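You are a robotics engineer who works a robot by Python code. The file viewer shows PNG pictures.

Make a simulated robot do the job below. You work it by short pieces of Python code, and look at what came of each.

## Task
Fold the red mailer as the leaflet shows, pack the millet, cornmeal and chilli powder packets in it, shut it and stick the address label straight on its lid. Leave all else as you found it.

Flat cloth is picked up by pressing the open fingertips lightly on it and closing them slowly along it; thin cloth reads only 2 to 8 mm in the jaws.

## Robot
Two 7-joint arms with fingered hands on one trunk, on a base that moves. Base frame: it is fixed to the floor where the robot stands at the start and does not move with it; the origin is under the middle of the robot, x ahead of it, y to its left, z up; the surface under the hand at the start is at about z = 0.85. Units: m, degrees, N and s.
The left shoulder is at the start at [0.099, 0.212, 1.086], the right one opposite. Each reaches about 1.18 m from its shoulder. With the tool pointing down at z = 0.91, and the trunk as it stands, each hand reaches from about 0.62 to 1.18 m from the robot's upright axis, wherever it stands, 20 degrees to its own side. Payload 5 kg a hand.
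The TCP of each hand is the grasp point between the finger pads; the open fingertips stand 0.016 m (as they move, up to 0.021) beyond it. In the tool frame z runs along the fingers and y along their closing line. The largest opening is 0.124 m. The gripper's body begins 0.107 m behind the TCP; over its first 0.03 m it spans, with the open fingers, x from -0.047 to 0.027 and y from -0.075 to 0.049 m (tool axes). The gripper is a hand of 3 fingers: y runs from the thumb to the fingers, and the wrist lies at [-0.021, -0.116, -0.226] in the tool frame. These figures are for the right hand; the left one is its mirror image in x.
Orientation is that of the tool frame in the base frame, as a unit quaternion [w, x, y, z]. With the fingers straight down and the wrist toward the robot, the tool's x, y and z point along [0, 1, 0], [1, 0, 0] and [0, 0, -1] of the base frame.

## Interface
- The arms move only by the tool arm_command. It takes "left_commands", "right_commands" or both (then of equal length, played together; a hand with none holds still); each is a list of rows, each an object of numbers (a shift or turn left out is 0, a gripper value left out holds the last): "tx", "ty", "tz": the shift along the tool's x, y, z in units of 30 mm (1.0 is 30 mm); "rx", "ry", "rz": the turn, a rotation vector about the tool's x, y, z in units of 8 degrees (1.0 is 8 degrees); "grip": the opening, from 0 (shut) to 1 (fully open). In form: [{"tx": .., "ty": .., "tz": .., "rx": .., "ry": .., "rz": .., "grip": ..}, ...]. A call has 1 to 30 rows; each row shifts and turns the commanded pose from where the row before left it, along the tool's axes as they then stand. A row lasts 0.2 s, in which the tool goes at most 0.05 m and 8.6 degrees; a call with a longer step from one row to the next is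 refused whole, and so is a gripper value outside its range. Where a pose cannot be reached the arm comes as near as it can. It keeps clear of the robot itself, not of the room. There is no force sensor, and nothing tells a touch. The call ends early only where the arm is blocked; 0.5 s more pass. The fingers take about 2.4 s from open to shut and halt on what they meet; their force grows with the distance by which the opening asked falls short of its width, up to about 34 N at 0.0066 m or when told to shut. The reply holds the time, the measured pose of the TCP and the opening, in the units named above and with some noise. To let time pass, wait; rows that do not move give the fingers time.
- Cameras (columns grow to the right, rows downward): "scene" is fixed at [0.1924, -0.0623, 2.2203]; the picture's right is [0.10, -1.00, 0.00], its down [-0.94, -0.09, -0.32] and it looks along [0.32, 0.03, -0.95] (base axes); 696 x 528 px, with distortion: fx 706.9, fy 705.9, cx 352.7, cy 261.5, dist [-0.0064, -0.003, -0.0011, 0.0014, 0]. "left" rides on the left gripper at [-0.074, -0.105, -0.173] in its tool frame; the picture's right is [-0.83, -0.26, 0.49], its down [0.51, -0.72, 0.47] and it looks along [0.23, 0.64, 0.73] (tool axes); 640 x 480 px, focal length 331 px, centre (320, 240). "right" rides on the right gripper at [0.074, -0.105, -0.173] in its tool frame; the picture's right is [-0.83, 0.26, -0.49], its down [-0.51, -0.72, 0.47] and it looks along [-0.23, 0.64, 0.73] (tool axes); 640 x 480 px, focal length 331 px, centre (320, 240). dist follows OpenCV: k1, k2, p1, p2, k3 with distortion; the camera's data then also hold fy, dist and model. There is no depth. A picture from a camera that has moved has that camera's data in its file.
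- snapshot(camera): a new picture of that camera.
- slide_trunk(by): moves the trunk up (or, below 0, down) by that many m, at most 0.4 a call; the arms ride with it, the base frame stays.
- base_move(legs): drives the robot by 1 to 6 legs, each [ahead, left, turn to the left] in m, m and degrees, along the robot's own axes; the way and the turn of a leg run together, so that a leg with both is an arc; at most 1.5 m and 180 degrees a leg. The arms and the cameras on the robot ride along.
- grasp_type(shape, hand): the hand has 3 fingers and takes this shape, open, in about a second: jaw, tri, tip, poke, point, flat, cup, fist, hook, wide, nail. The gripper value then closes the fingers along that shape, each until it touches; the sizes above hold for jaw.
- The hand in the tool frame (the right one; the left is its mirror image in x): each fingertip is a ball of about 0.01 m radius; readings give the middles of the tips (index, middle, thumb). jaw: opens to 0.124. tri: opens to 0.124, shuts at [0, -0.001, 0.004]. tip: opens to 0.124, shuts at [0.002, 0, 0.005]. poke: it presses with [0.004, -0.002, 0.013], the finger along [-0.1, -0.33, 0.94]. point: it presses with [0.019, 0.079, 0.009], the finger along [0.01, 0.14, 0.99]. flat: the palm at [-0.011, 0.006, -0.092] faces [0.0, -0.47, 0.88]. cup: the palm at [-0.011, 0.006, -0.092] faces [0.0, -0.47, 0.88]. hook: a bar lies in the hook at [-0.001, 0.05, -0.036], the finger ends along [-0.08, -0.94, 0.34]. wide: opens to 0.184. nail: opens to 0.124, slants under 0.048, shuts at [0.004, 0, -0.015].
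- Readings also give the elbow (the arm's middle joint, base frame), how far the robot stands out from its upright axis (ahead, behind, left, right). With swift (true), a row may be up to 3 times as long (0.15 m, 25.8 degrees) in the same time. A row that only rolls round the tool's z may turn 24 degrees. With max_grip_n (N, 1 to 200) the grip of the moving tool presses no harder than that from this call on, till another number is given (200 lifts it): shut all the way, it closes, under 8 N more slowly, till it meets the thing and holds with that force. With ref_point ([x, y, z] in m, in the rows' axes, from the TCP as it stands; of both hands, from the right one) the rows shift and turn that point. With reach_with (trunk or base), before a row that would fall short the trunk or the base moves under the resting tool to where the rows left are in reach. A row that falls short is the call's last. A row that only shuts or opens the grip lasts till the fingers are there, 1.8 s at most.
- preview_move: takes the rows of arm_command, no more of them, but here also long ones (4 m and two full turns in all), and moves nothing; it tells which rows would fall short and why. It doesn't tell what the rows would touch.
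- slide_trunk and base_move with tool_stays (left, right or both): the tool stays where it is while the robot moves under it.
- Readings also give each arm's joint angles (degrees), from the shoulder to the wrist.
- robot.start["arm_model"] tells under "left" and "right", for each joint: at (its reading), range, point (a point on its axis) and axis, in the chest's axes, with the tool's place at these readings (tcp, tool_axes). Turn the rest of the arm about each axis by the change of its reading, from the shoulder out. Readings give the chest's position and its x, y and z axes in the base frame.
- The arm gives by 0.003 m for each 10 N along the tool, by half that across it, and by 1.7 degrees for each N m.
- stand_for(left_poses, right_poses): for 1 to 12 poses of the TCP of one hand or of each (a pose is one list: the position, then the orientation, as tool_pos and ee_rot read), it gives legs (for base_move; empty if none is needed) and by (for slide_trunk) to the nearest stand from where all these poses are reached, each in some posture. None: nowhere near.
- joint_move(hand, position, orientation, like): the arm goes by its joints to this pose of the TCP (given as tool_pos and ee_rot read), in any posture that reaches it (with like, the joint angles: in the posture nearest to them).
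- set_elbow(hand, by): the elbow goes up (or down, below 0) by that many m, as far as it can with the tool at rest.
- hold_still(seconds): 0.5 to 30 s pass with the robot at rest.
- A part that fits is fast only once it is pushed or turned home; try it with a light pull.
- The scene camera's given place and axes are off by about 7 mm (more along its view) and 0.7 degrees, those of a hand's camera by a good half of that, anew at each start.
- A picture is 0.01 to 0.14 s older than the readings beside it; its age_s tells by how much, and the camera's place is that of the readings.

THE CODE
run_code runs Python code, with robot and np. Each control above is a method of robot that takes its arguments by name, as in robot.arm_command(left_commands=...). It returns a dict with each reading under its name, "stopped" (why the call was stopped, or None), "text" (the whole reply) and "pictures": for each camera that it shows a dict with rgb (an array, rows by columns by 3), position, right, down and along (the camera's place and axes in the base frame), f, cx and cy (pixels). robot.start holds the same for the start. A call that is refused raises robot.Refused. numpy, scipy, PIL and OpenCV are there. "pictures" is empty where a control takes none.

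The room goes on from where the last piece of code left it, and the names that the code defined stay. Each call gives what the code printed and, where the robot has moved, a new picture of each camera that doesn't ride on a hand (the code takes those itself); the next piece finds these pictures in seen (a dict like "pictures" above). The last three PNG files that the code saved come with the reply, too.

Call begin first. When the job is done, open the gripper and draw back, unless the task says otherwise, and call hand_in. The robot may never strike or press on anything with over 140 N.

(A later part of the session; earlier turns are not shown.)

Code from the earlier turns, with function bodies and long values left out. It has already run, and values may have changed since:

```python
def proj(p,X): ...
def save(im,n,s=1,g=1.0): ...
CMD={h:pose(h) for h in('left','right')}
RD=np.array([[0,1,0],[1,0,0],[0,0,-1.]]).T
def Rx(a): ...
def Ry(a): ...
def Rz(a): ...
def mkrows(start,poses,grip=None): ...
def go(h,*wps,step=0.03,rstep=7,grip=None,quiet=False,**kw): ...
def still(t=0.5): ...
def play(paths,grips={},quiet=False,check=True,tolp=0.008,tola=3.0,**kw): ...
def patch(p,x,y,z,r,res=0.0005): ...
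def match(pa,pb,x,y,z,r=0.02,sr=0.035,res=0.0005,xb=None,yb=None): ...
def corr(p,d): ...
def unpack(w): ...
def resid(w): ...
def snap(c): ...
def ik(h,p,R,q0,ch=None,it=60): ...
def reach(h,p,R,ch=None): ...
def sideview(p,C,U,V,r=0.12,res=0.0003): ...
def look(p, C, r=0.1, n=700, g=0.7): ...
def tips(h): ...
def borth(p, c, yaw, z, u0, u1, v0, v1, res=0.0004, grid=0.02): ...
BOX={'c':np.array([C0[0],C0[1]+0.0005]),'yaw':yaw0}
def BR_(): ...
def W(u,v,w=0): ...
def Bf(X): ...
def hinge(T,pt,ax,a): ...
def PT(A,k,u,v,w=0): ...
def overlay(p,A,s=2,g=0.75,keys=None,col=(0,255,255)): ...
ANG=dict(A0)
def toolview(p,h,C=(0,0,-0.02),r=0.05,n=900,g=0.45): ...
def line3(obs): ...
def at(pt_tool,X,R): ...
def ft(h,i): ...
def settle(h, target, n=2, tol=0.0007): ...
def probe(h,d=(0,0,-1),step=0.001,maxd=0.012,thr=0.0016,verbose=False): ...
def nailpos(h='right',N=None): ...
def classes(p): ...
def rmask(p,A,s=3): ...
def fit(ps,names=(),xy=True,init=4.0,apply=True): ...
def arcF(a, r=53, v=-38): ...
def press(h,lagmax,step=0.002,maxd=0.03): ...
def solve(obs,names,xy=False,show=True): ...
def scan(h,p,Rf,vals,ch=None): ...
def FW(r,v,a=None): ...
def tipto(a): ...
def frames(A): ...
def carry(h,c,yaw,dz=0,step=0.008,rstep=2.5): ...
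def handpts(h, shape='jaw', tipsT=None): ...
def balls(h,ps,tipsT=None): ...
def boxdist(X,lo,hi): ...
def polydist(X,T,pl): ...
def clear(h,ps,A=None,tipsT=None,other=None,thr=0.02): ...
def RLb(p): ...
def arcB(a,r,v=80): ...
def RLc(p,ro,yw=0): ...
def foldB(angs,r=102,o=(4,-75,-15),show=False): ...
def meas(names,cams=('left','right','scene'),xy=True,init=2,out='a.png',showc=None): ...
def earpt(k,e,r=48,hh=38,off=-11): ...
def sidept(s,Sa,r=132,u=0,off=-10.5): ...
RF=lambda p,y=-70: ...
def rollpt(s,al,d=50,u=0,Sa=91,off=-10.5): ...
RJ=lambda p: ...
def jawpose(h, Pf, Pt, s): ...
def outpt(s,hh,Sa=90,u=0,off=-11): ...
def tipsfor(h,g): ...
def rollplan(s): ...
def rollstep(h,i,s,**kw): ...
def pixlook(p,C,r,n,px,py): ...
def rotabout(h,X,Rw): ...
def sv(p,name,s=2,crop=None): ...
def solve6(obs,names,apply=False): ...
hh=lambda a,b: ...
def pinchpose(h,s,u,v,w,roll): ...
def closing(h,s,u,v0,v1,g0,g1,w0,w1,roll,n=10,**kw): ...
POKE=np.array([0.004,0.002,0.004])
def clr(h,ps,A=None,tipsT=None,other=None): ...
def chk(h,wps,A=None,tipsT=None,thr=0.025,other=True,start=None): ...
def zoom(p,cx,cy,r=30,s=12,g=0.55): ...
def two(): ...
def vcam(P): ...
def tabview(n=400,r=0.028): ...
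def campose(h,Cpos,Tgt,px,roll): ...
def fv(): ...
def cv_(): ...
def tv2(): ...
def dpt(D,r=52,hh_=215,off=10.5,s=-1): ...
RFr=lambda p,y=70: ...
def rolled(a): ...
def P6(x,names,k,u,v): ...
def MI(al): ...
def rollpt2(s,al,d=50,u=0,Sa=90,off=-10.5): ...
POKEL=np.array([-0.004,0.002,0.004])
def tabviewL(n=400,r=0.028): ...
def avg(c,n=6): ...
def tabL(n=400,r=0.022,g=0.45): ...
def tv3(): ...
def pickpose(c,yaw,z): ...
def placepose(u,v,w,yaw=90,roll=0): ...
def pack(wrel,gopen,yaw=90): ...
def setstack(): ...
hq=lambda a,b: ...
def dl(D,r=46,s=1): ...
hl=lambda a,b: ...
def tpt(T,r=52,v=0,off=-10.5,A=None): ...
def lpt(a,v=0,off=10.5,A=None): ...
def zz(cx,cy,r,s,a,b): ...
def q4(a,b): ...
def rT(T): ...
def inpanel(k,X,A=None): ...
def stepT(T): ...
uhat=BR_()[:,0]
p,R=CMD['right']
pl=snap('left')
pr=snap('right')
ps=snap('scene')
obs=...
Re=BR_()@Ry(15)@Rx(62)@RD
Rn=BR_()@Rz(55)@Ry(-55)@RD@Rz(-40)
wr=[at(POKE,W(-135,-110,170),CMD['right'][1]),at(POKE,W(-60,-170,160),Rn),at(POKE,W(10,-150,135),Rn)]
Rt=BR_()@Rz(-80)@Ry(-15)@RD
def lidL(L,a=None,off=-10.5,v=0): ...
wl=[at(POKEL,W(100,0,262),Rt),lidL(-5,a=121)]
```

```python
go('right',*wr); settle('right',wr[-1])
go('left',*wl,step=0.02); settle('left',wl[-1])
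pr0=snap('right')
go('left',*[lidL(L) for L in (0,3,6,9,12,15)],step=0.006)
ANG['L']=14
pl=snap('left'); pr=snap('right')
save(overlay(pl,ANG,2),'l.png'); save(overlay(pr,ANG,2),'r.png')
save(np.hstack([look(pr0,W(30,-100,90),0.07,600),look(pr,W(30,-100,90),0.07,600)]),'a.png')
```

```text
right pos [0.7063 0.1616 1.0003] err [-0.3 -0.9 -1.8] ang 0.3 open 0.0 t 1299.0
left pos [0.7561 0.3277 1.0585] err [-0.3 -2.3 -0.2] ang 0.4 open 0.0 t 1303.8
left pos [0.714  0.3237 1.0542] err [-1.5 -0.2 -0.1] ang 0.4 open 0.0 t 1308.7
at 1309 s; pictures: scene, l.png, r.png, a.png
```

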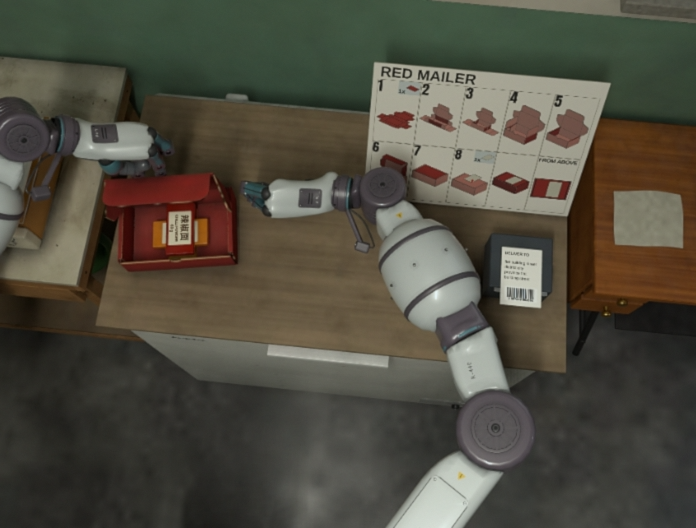

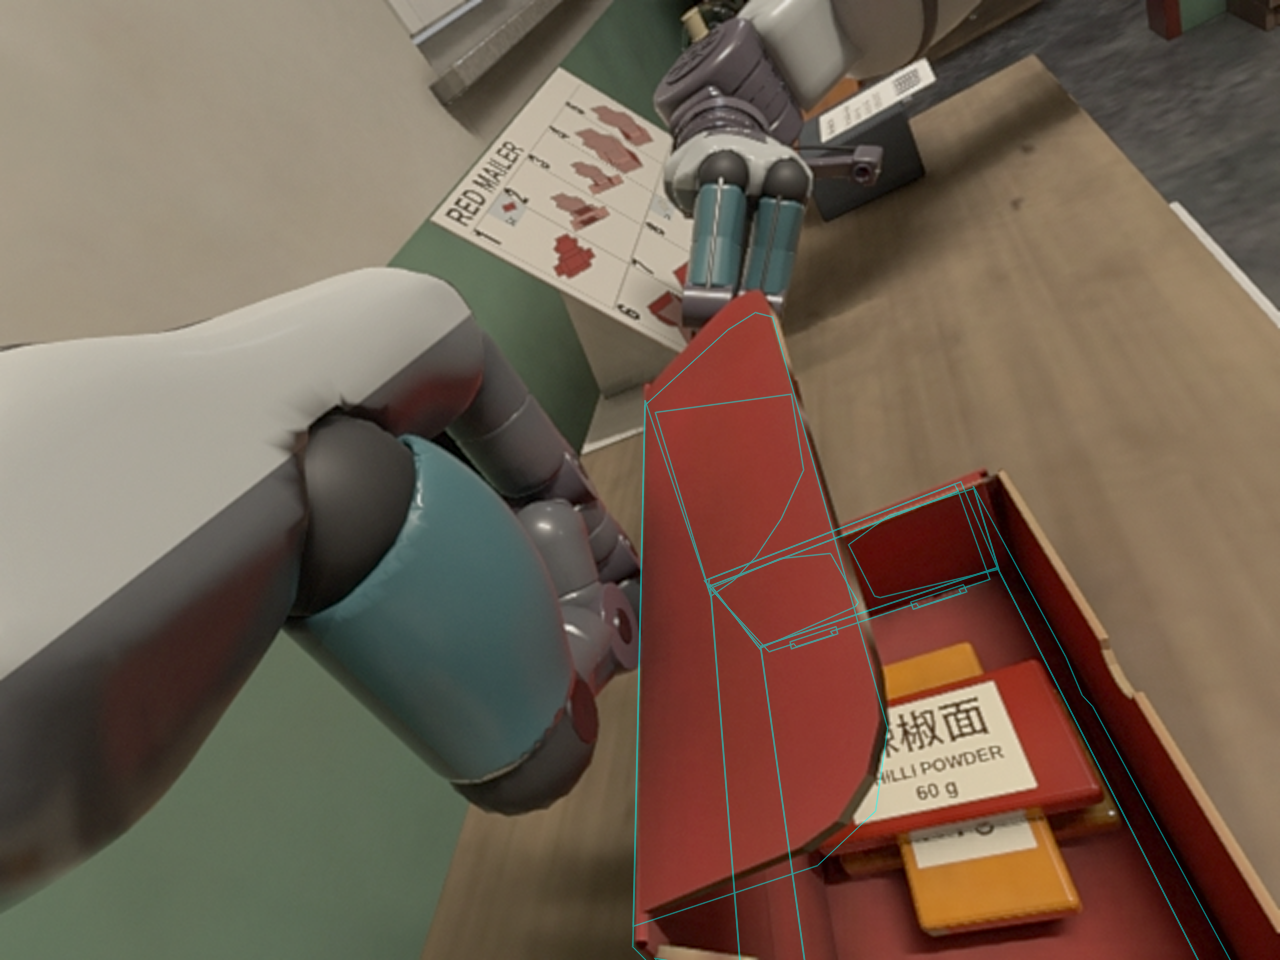

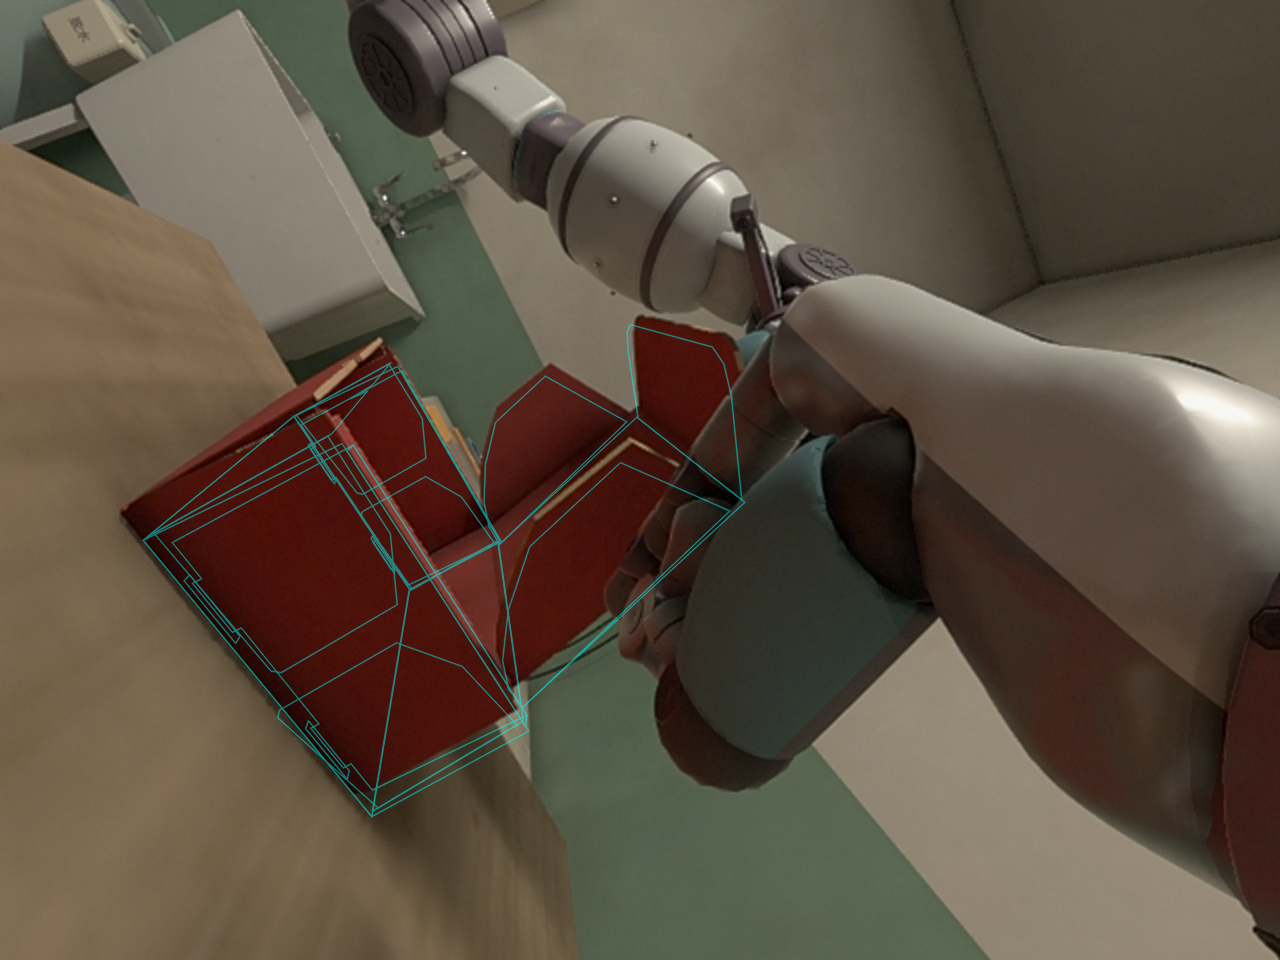

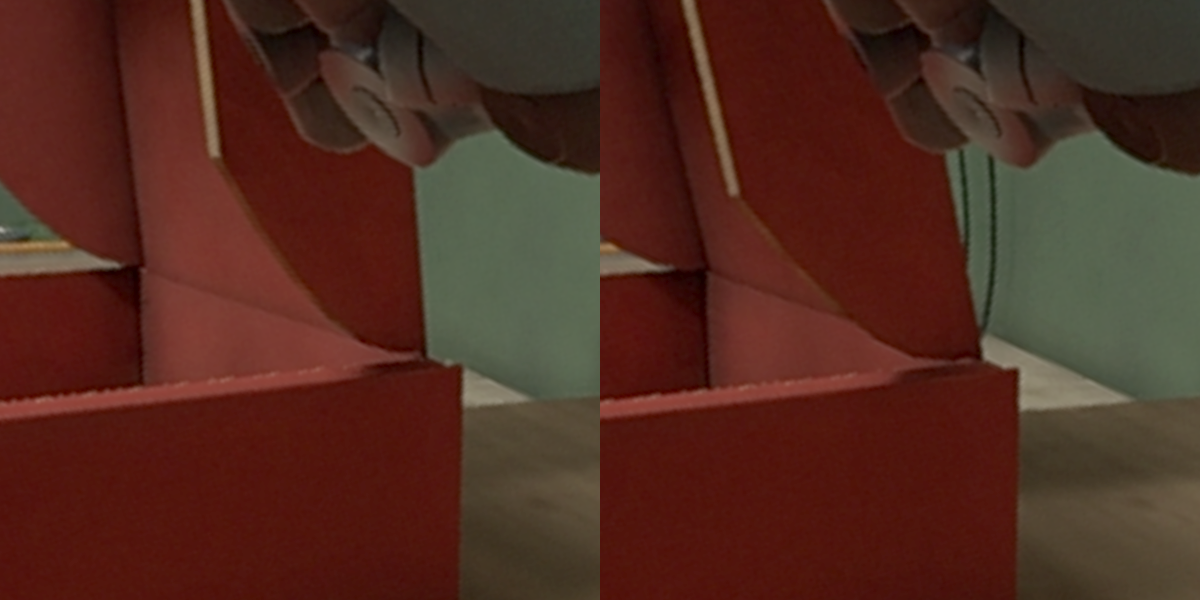

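```python
obs=[(pr,'base',(-70,-107.5,-1),hh(122,514)),(pr,'F',(-139.5,104.5,0),hh(381,343)),(pr,'Dl',(200,159,0),hh(497,407)),(pr,'Dl',(246,159,0),hh(550,365)),(pr,'Dr',(200,-159,0),hh(535,518)),(pr,'Dr',(246,-159,0),hh(631,441)),
(pr,'T',(335,84,0),hh(636,318)),(pl,'F',(-139.5,-104.5,0),hh(1001,474)),(pl,'F',(-139.5,-10,0),hh(1104,642)),(pl,'F',(-139.5,10,0),hh(1138,697)),(pl,'T',(328,-90,0),hh(752,293)),(pl,'L',(273.5,-95.5,0),hh(648,385)),(pl,'L',(273.5,95.5,0),hh(641,932))]
solve(obs,['B','L','T','Dl','Dr'],xy=True)
save(overlay(pr,ANG,2),'r.png')
print('left tip in lid',inpanel('L',tips('left')[0])-[141,0,0],'right tip in Dr',inpanel('Dr',tips('right')[0]))
for D in (60,71,80,88): print(D,Bf(dpt(D,r=52,hh_=215,off=-10.5)).round(1),Bf(dpt(D,r=52,hh_=215,off=10.5)).round(1))
```

```text
{'B': 95.2, 'L': 6.5, 'T': 58.7, 'Dl': 97.4, 'Dr': 66.2} [0.6597 0.3111] 8.2 res [-4.8 -2.5 -0.3  1.2 -0.3 -0.   1.1 -0.8 -1.2  0.4  1.  -0.6 -0.8  1.4  0.1  0.2 -0.9  1.6 -3.1 -0.9 -2.7  2.4  2.3  1.7  1.5  0.9]
left tip in lid [116.7   2.9 -10.9] right tip in Dr [ 211.  -139.7  -41.8]
60 [   9.6 -130.6  135.1] [  -0.7 -112.4  133. ]
71 [   3.8 -122.4  133.9] [  -2.9 -102.5  132.5]
80 [   0.2 -114.9  133.2] [ -3.3 -94.2 132.5]
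88 [  -1.9 -107.8  132.7] [ -2.7 -86.8 132.6]
at 1309 s; pictures: r.png
```

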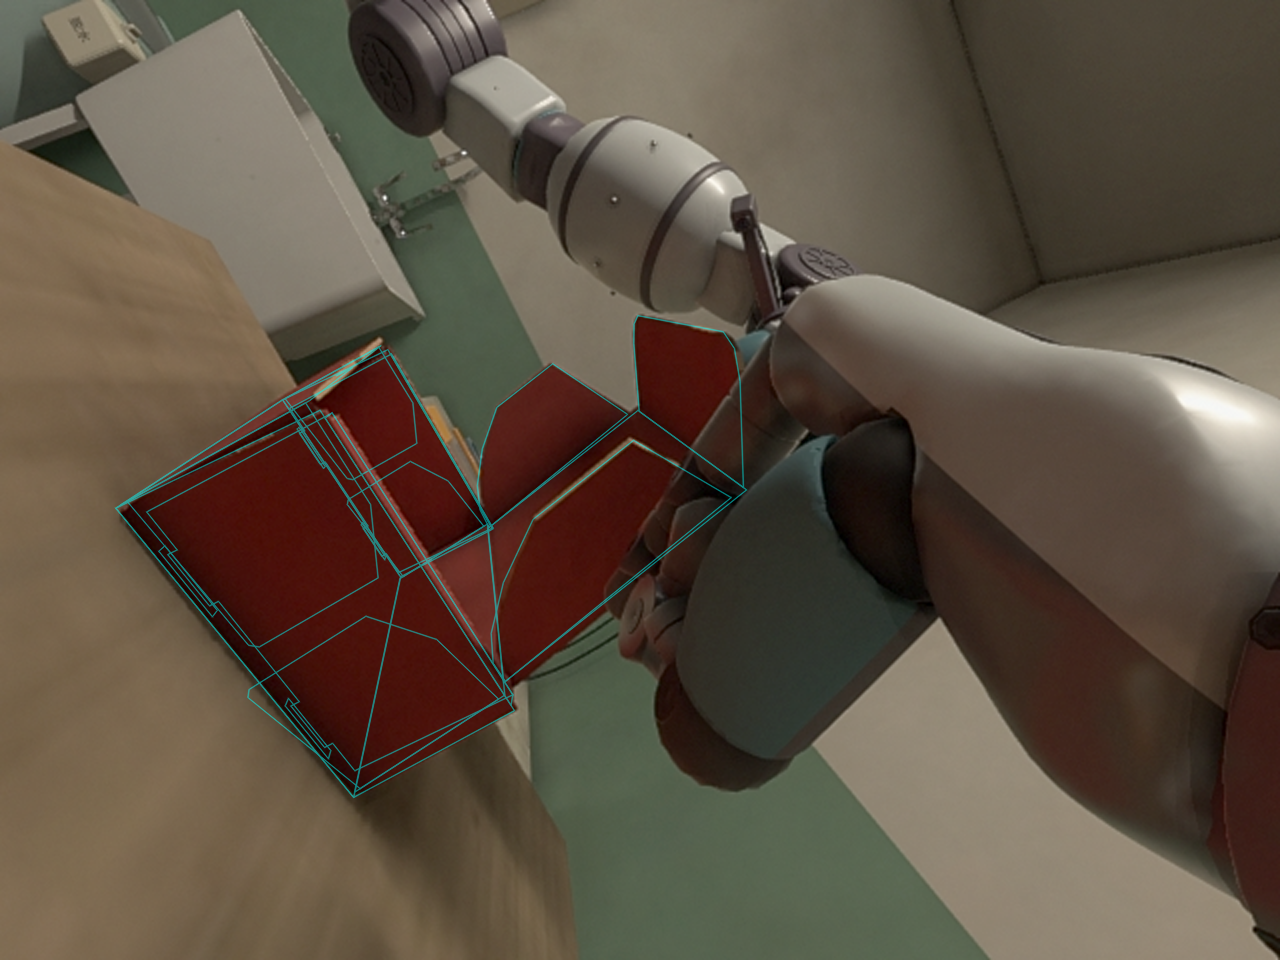

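```python
ANG['Dl']=83; ANG['Dr']=68
def nud(D,hh_=None,r=50,A=None):
    hh_=np.interp(D,[60,88],[220,211]) if hh_ is None else hh_
    return at(POKE,PT({**ANG,**(A or {}),'Dr':D},'Dr',hh_,-(95.5+r),-10.5),Rn)
chk('right',[nud(55),nud(68)],thr=0.03)
for D in (75,86): print(clear('right',nud(D),{'Dr':D},thr=0.03))
go('right',nud(55),step=0.015); settle('right',nud(55))
pr0=snap('right')
go('right',*[nud(D) for D in (62,68,72,76,80,83,86)],step=0.005)
ANG['Dr']=86
pl=snap('left'); pr=snap('right'); ps=snap('scene')
save(overlay(pl,ANG,2),'l.png'); save(overlay(ps,ANG,4)[500:1300,250:1150],'b.png')
save(np.hstack([look(pr0,W(30,-100,90),0.07,600),look(pr,W(30,-100,90),0.07,600)]),'a.png')
```

```text
right path n=3: Dr:2(index2@2) hand:122(middle1/index2@2)
Dr:2(index2)
Dr:2(index2) T:28(middle1)
right pos [0.6957 0.1754 1.0088] err [ 1.3 -1.8  0.6] ang 0.5 open 0.0 t 1309.7
right pos [0.6795 0.1978 0.9965] err [ 0.5 -0.7 -0.6] ang 0.4 open 0.0 t 1314.2
at 1314 s; pictures: scene, l.png, b.png, a.png
```

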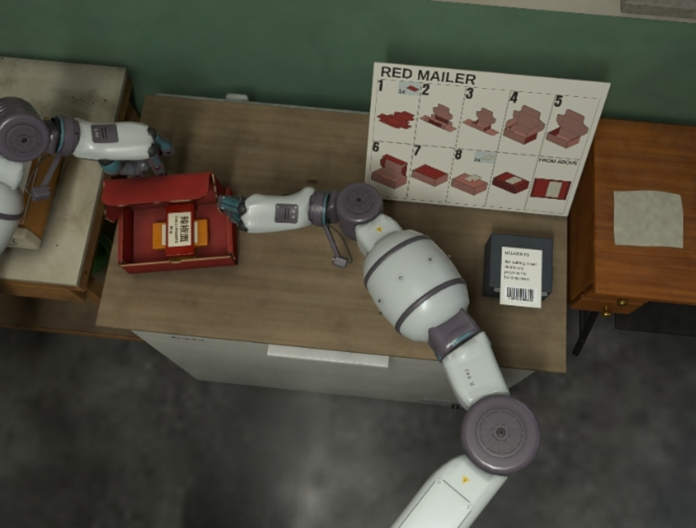

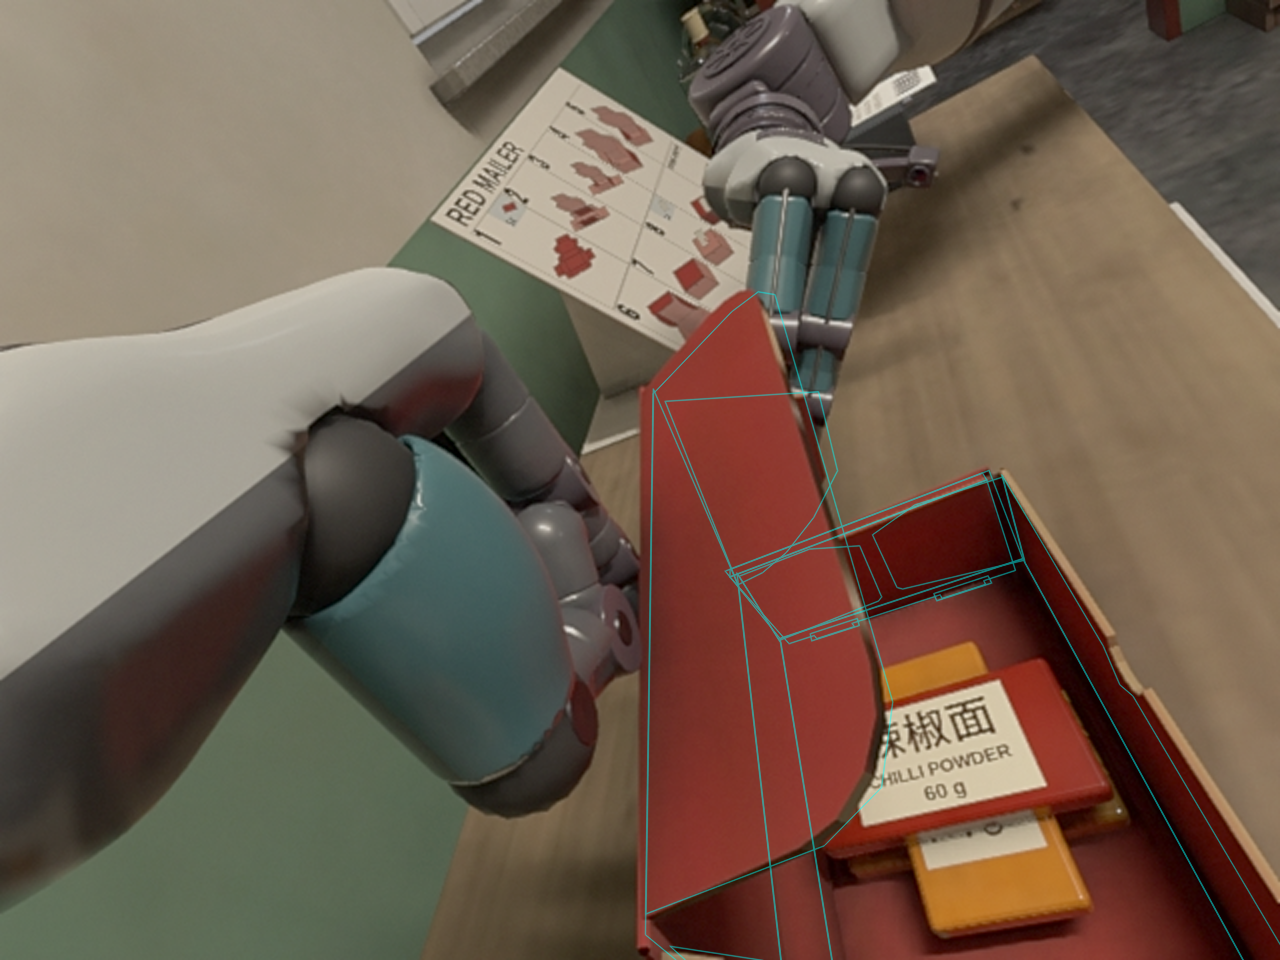

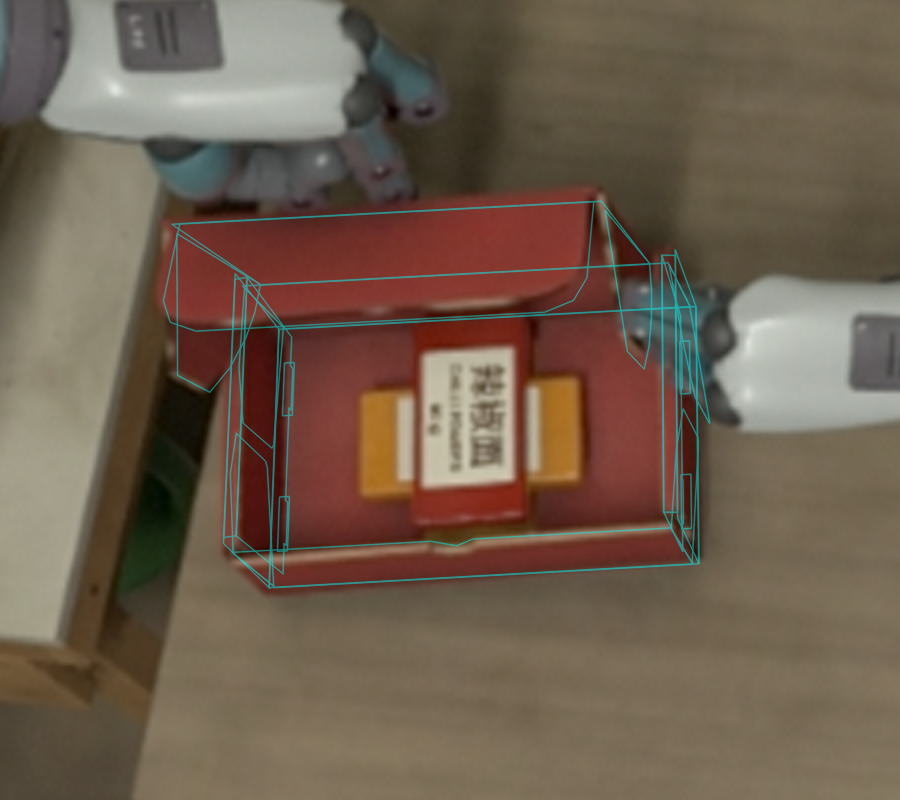

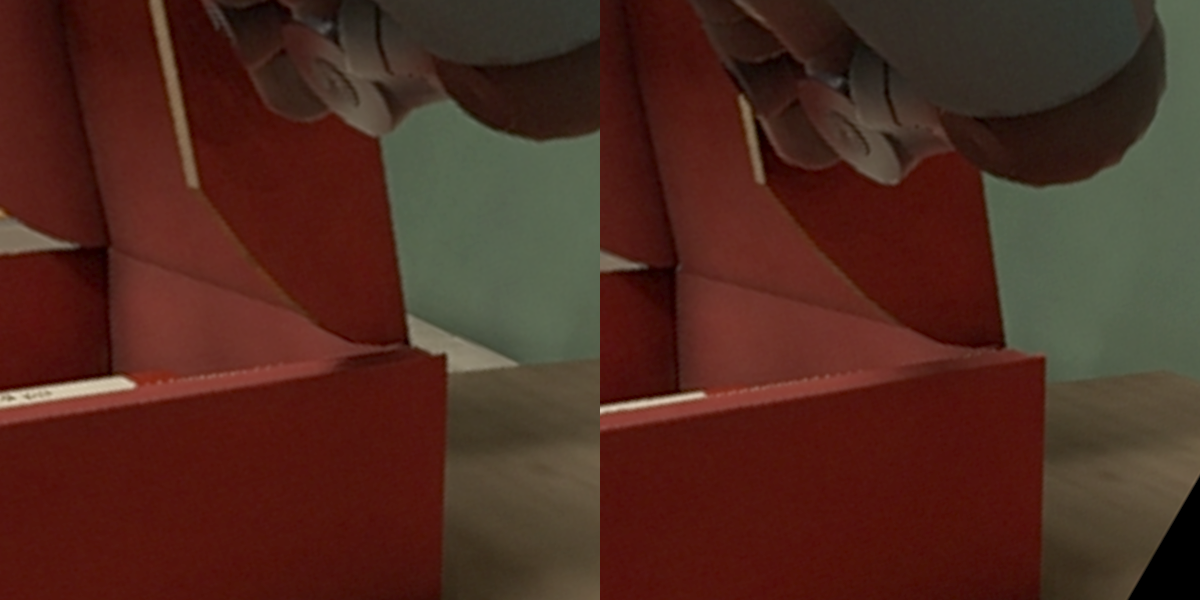

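```python
BOX['c']=BOX['c']+BR_()[:2,:2]@np.array([-0.0015,0.001]); ANG['B']=93; ANG['L']=3.5
p,R=CMD['left']; uhat=BR_()[:,0]
def tk(L,T=60,r=18,off=-10.5,v=0,R=None): return at(POKEL,tpt(T,r=r,v=v,off=off,A={'L':L}),Rt if R is None else R)
w=[p+uhat*0.016+[0,0,0.003],p+uhat*0.02+[0,0,0.05],tk(3.5,off=-24)]
chk('left',w,thr=0.03)
go('left',*w,step=0.01); settle('left',w[-1])
pl=snap('left'); pr=snap('right'); ps=snap('scene')
save(overlay(pl,ANG,2),'l.png'); save(overlay(pr,ANG,2),'r.png'); save(overlay(ps,ANG,4)[500:1300,250:1150],'b.png')
```

```text
left path n=9: L:0(index2@0) T:1(index2@0) Dl:30(thumb1@0) hand:116(index2/middle1@8)
left pos [0.7036 0.3221 1.0977] err [-1.2 -0.1 -1.4] ang 0.4 open 0.0 t 1316.9
at 1319 s; pictures: scene, l.png, r.png, b.png
```

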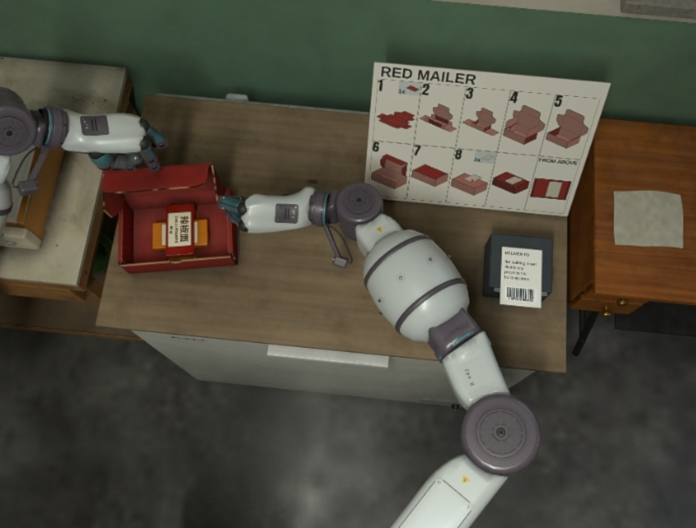

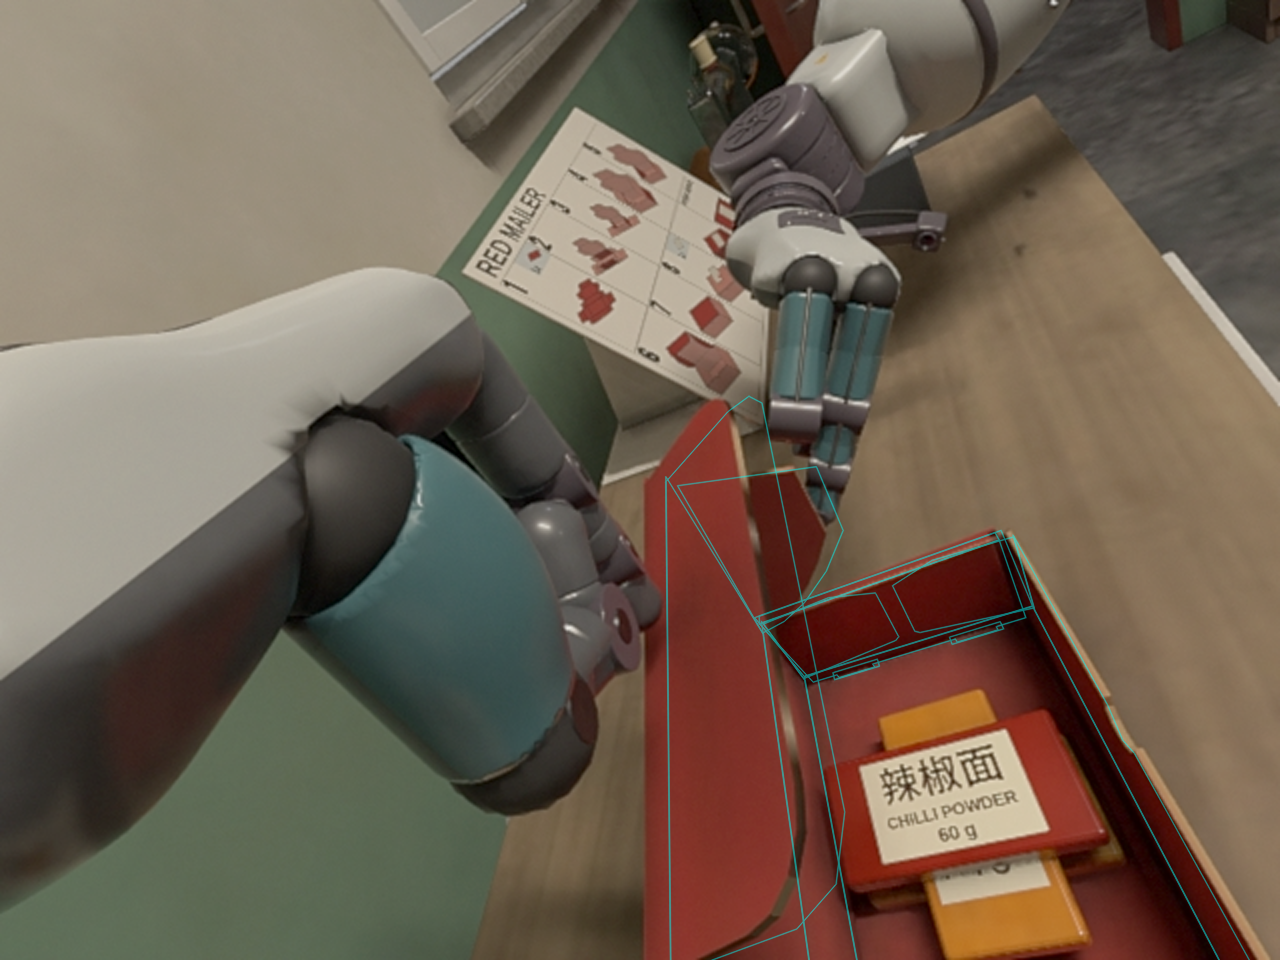

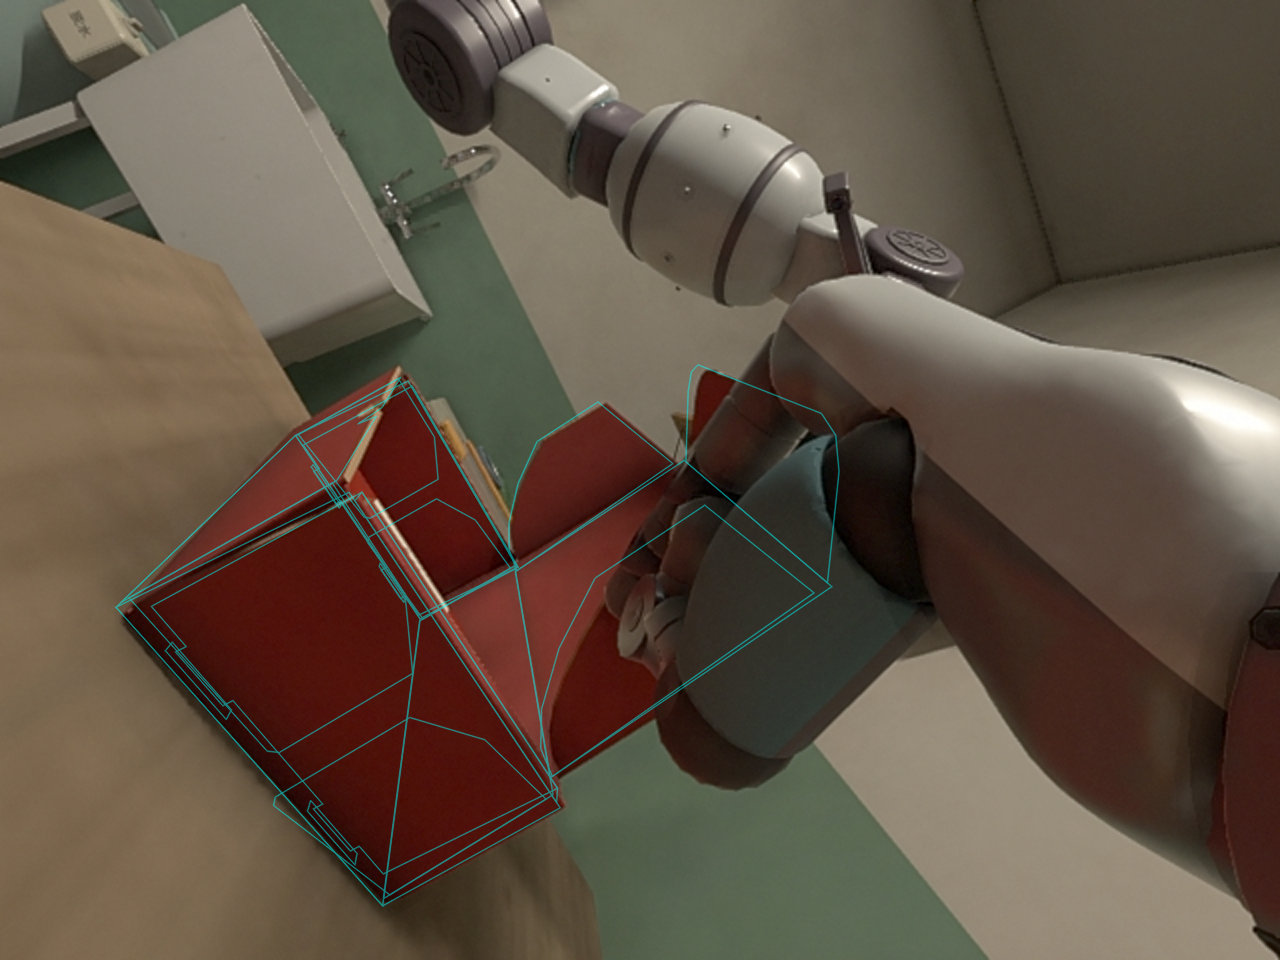

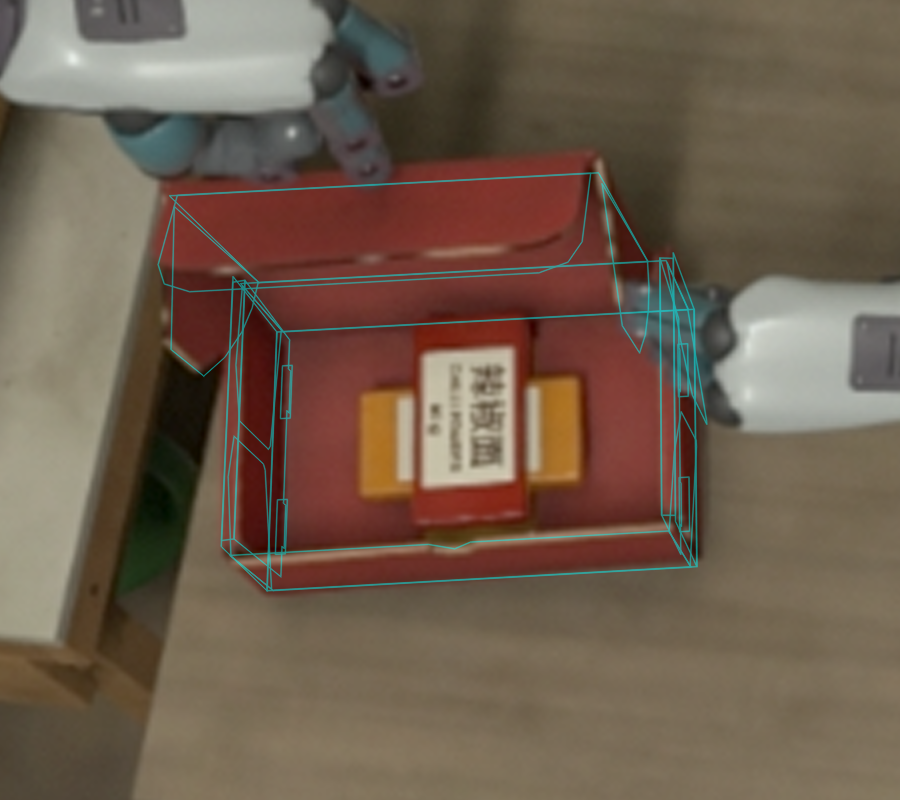

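```python
ANG['B']=94; ANG['L']=0
print('right tip in Dr',inpanel('Dr',tips('right')[0],{'L':7.7}))
go('left',tk(0,off=-18),tk(0,T=60),*[tk(L,T=60+0.5*L) for L in (2,4,6,8)],step=0.005)
Ls=[10,12,14,16]
def nudL(L): return nud(87,hh_=np.interp(L,[8,40],[211,222]),r=np.interp(L,[8,40],[50,46]),A={'L':L})
play({'left':[tk(L,T=min(60+0.5*L,66)) for L in Ls],'right':[nudL(L) for L in Ls]})
ANG['L']=16; ANG['T']=66
pl=snap('left'); pr=snap('right'); ps=snap('scene')
save(overlay(pl,ANG,2),'l.png'); save(overlay(pr,ANG,2),'r.png'); save(overlay(ps,ANG,4)[500:1300,250:1150],'b.png')
```

```text
right tip in Dr [ 210.8 -145.4  -12.1]
left pos [0.6833 0.3211 1.0808] err [ 0.   2.  -1.5] ang 0.3 open 0.0 t 1322.0
left pos [0.6644 0.3183 1.0739] err [ 1.   2.  -0.5] ang 0.3 open 0.0 t 1323.4
right pos [0.6695 0.1998 0.9894] err [-1.4  0.5 -0.4] ang 0.4 open 0.0 t 1323.4
at 1323 s; pictures: scene, l.png, r.png, b.png
```

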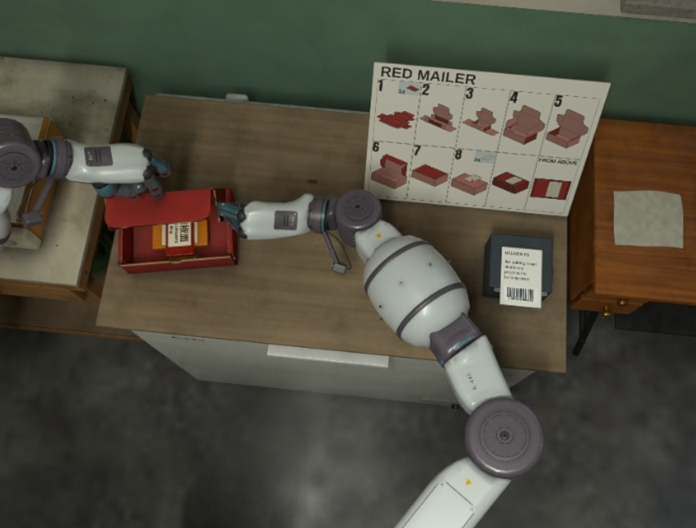

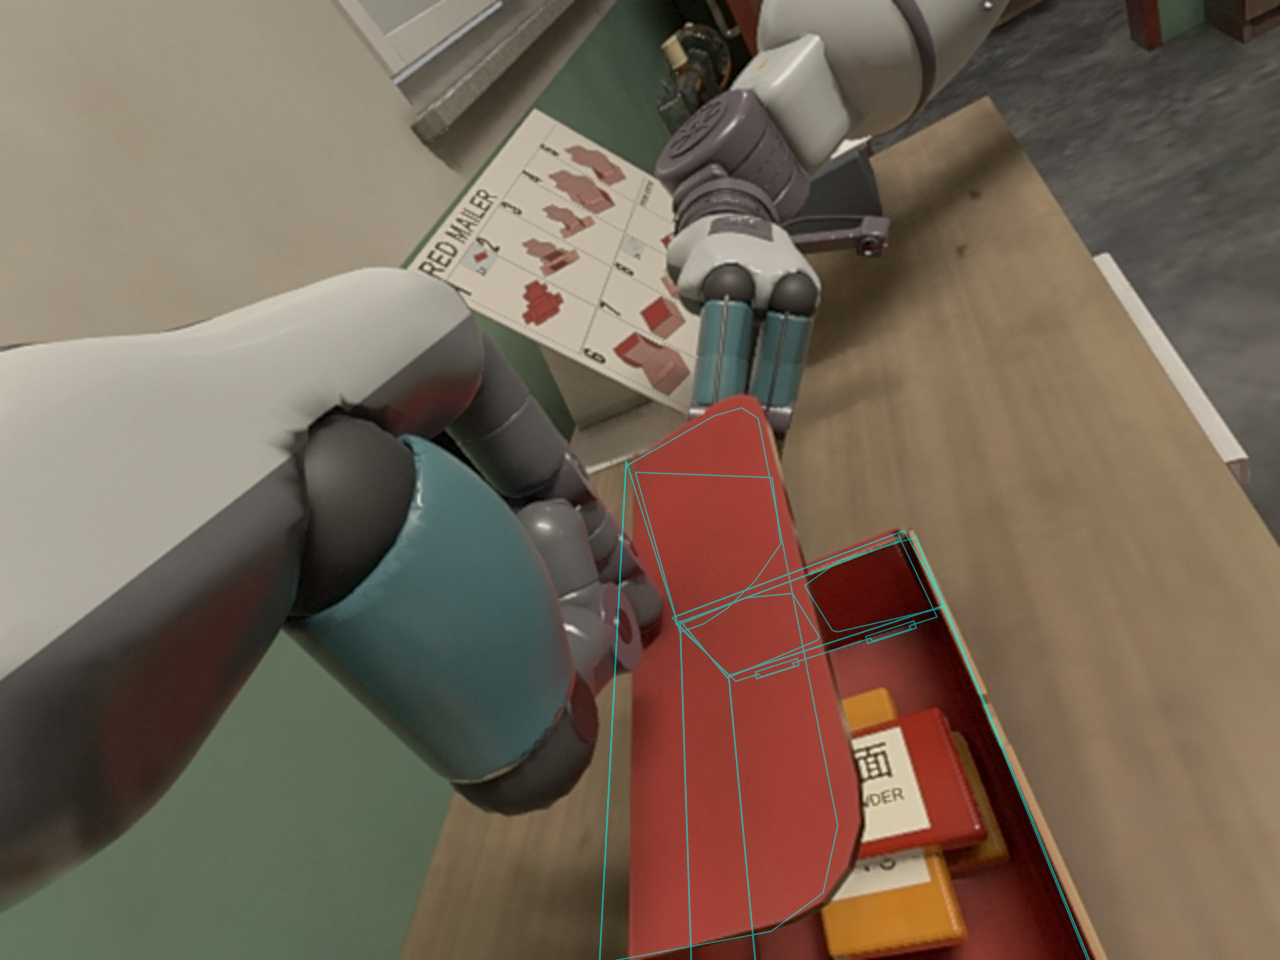

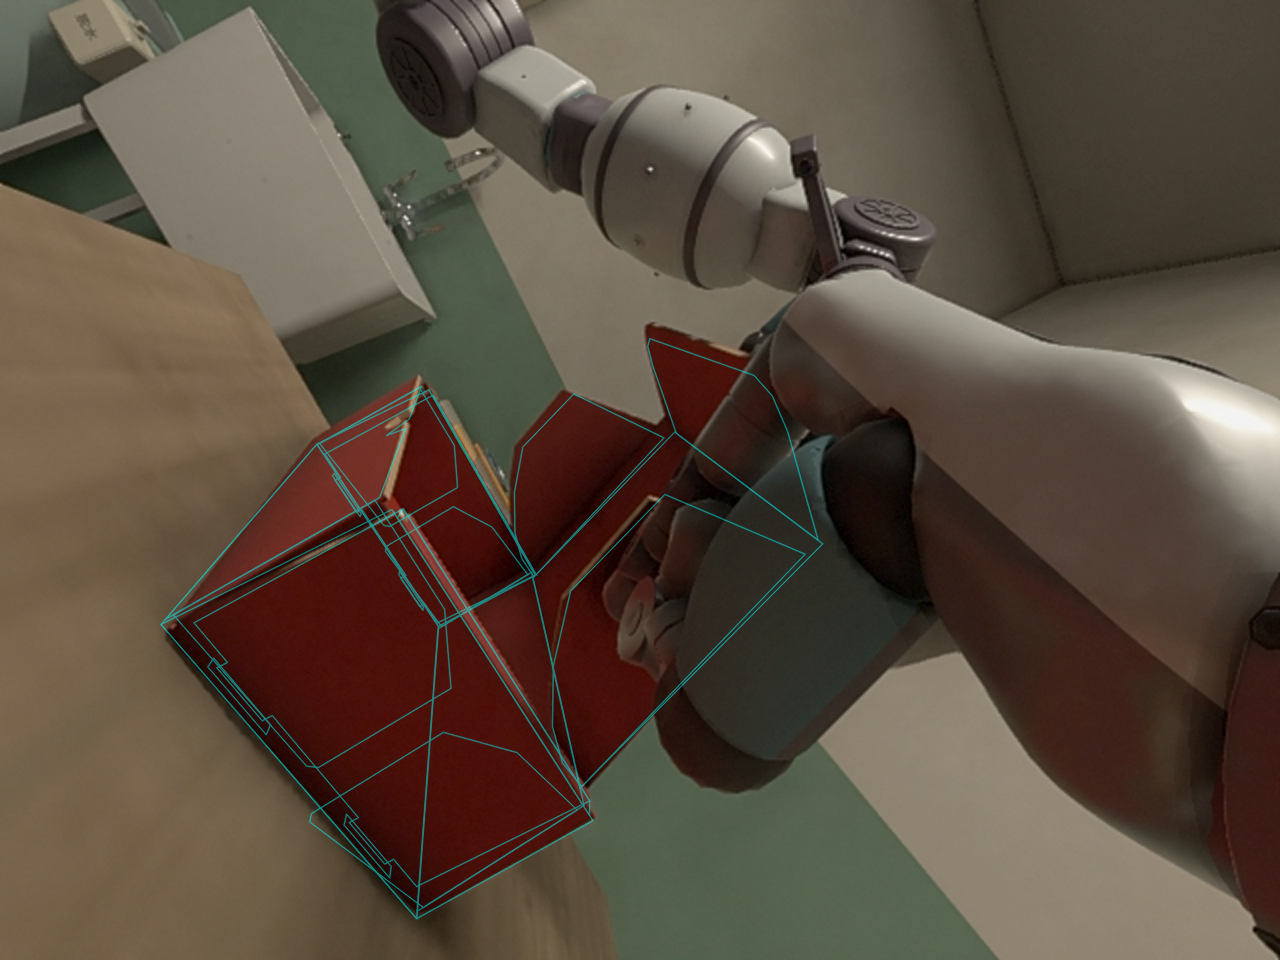

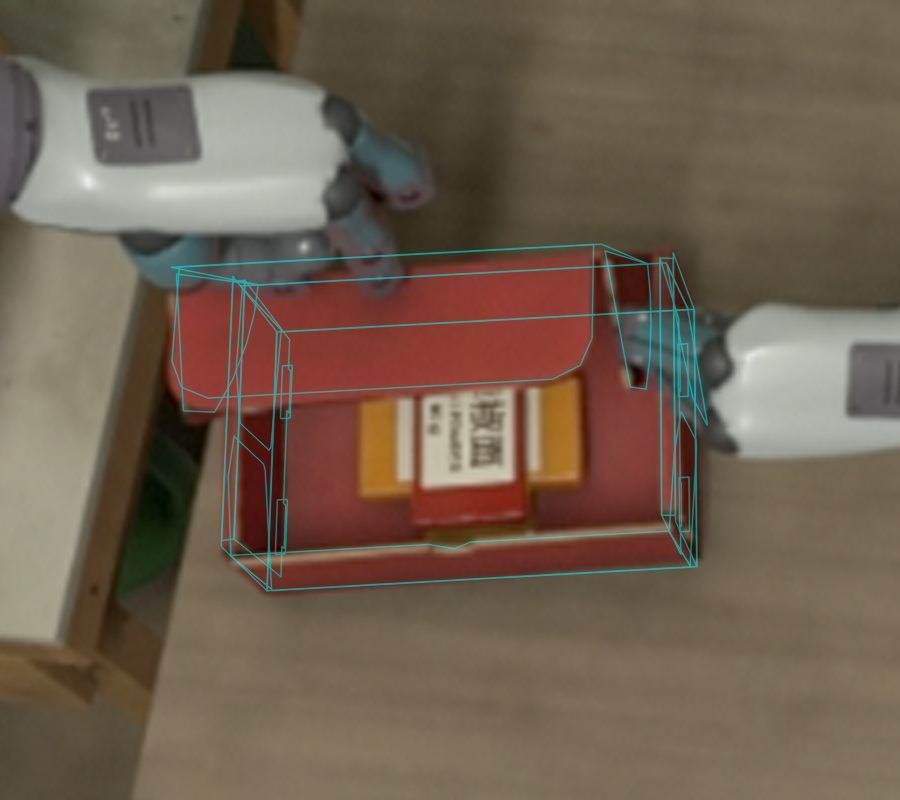

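```python
Ls=list(range(18,40,3))
play({'left':[tk(L,T=np.interp(L,[16,30],[66,62]),r=np.interp(L,[16,40],[18,21])) for L in Ls],'right':[nudL(L) for L in Ls]})
ANG['L']=39; ANG['T']=61
pl=snap('left'); pr=snap('right'); ps=snap('scene')
save(overlay(pl,ANG,2),'l.png'); save(overlay(pr,ANG,2),'r.png'); save(overlay(ps,ANG,4)[500:1300,250:1150],'b.png')
```

```text
left pos [0.614  0.3114 1.0393] err [ 0.8  2.3 -0.5] ang 0.3 open 0.0 t 1325.5
right pos [0.6532 0.197  0.9673] err [0.1 0.1 1.4] ang 0.3 open 0.0 t 1325.5
at 1326 s; pictures: scene, l.png, r.png, b.png
```

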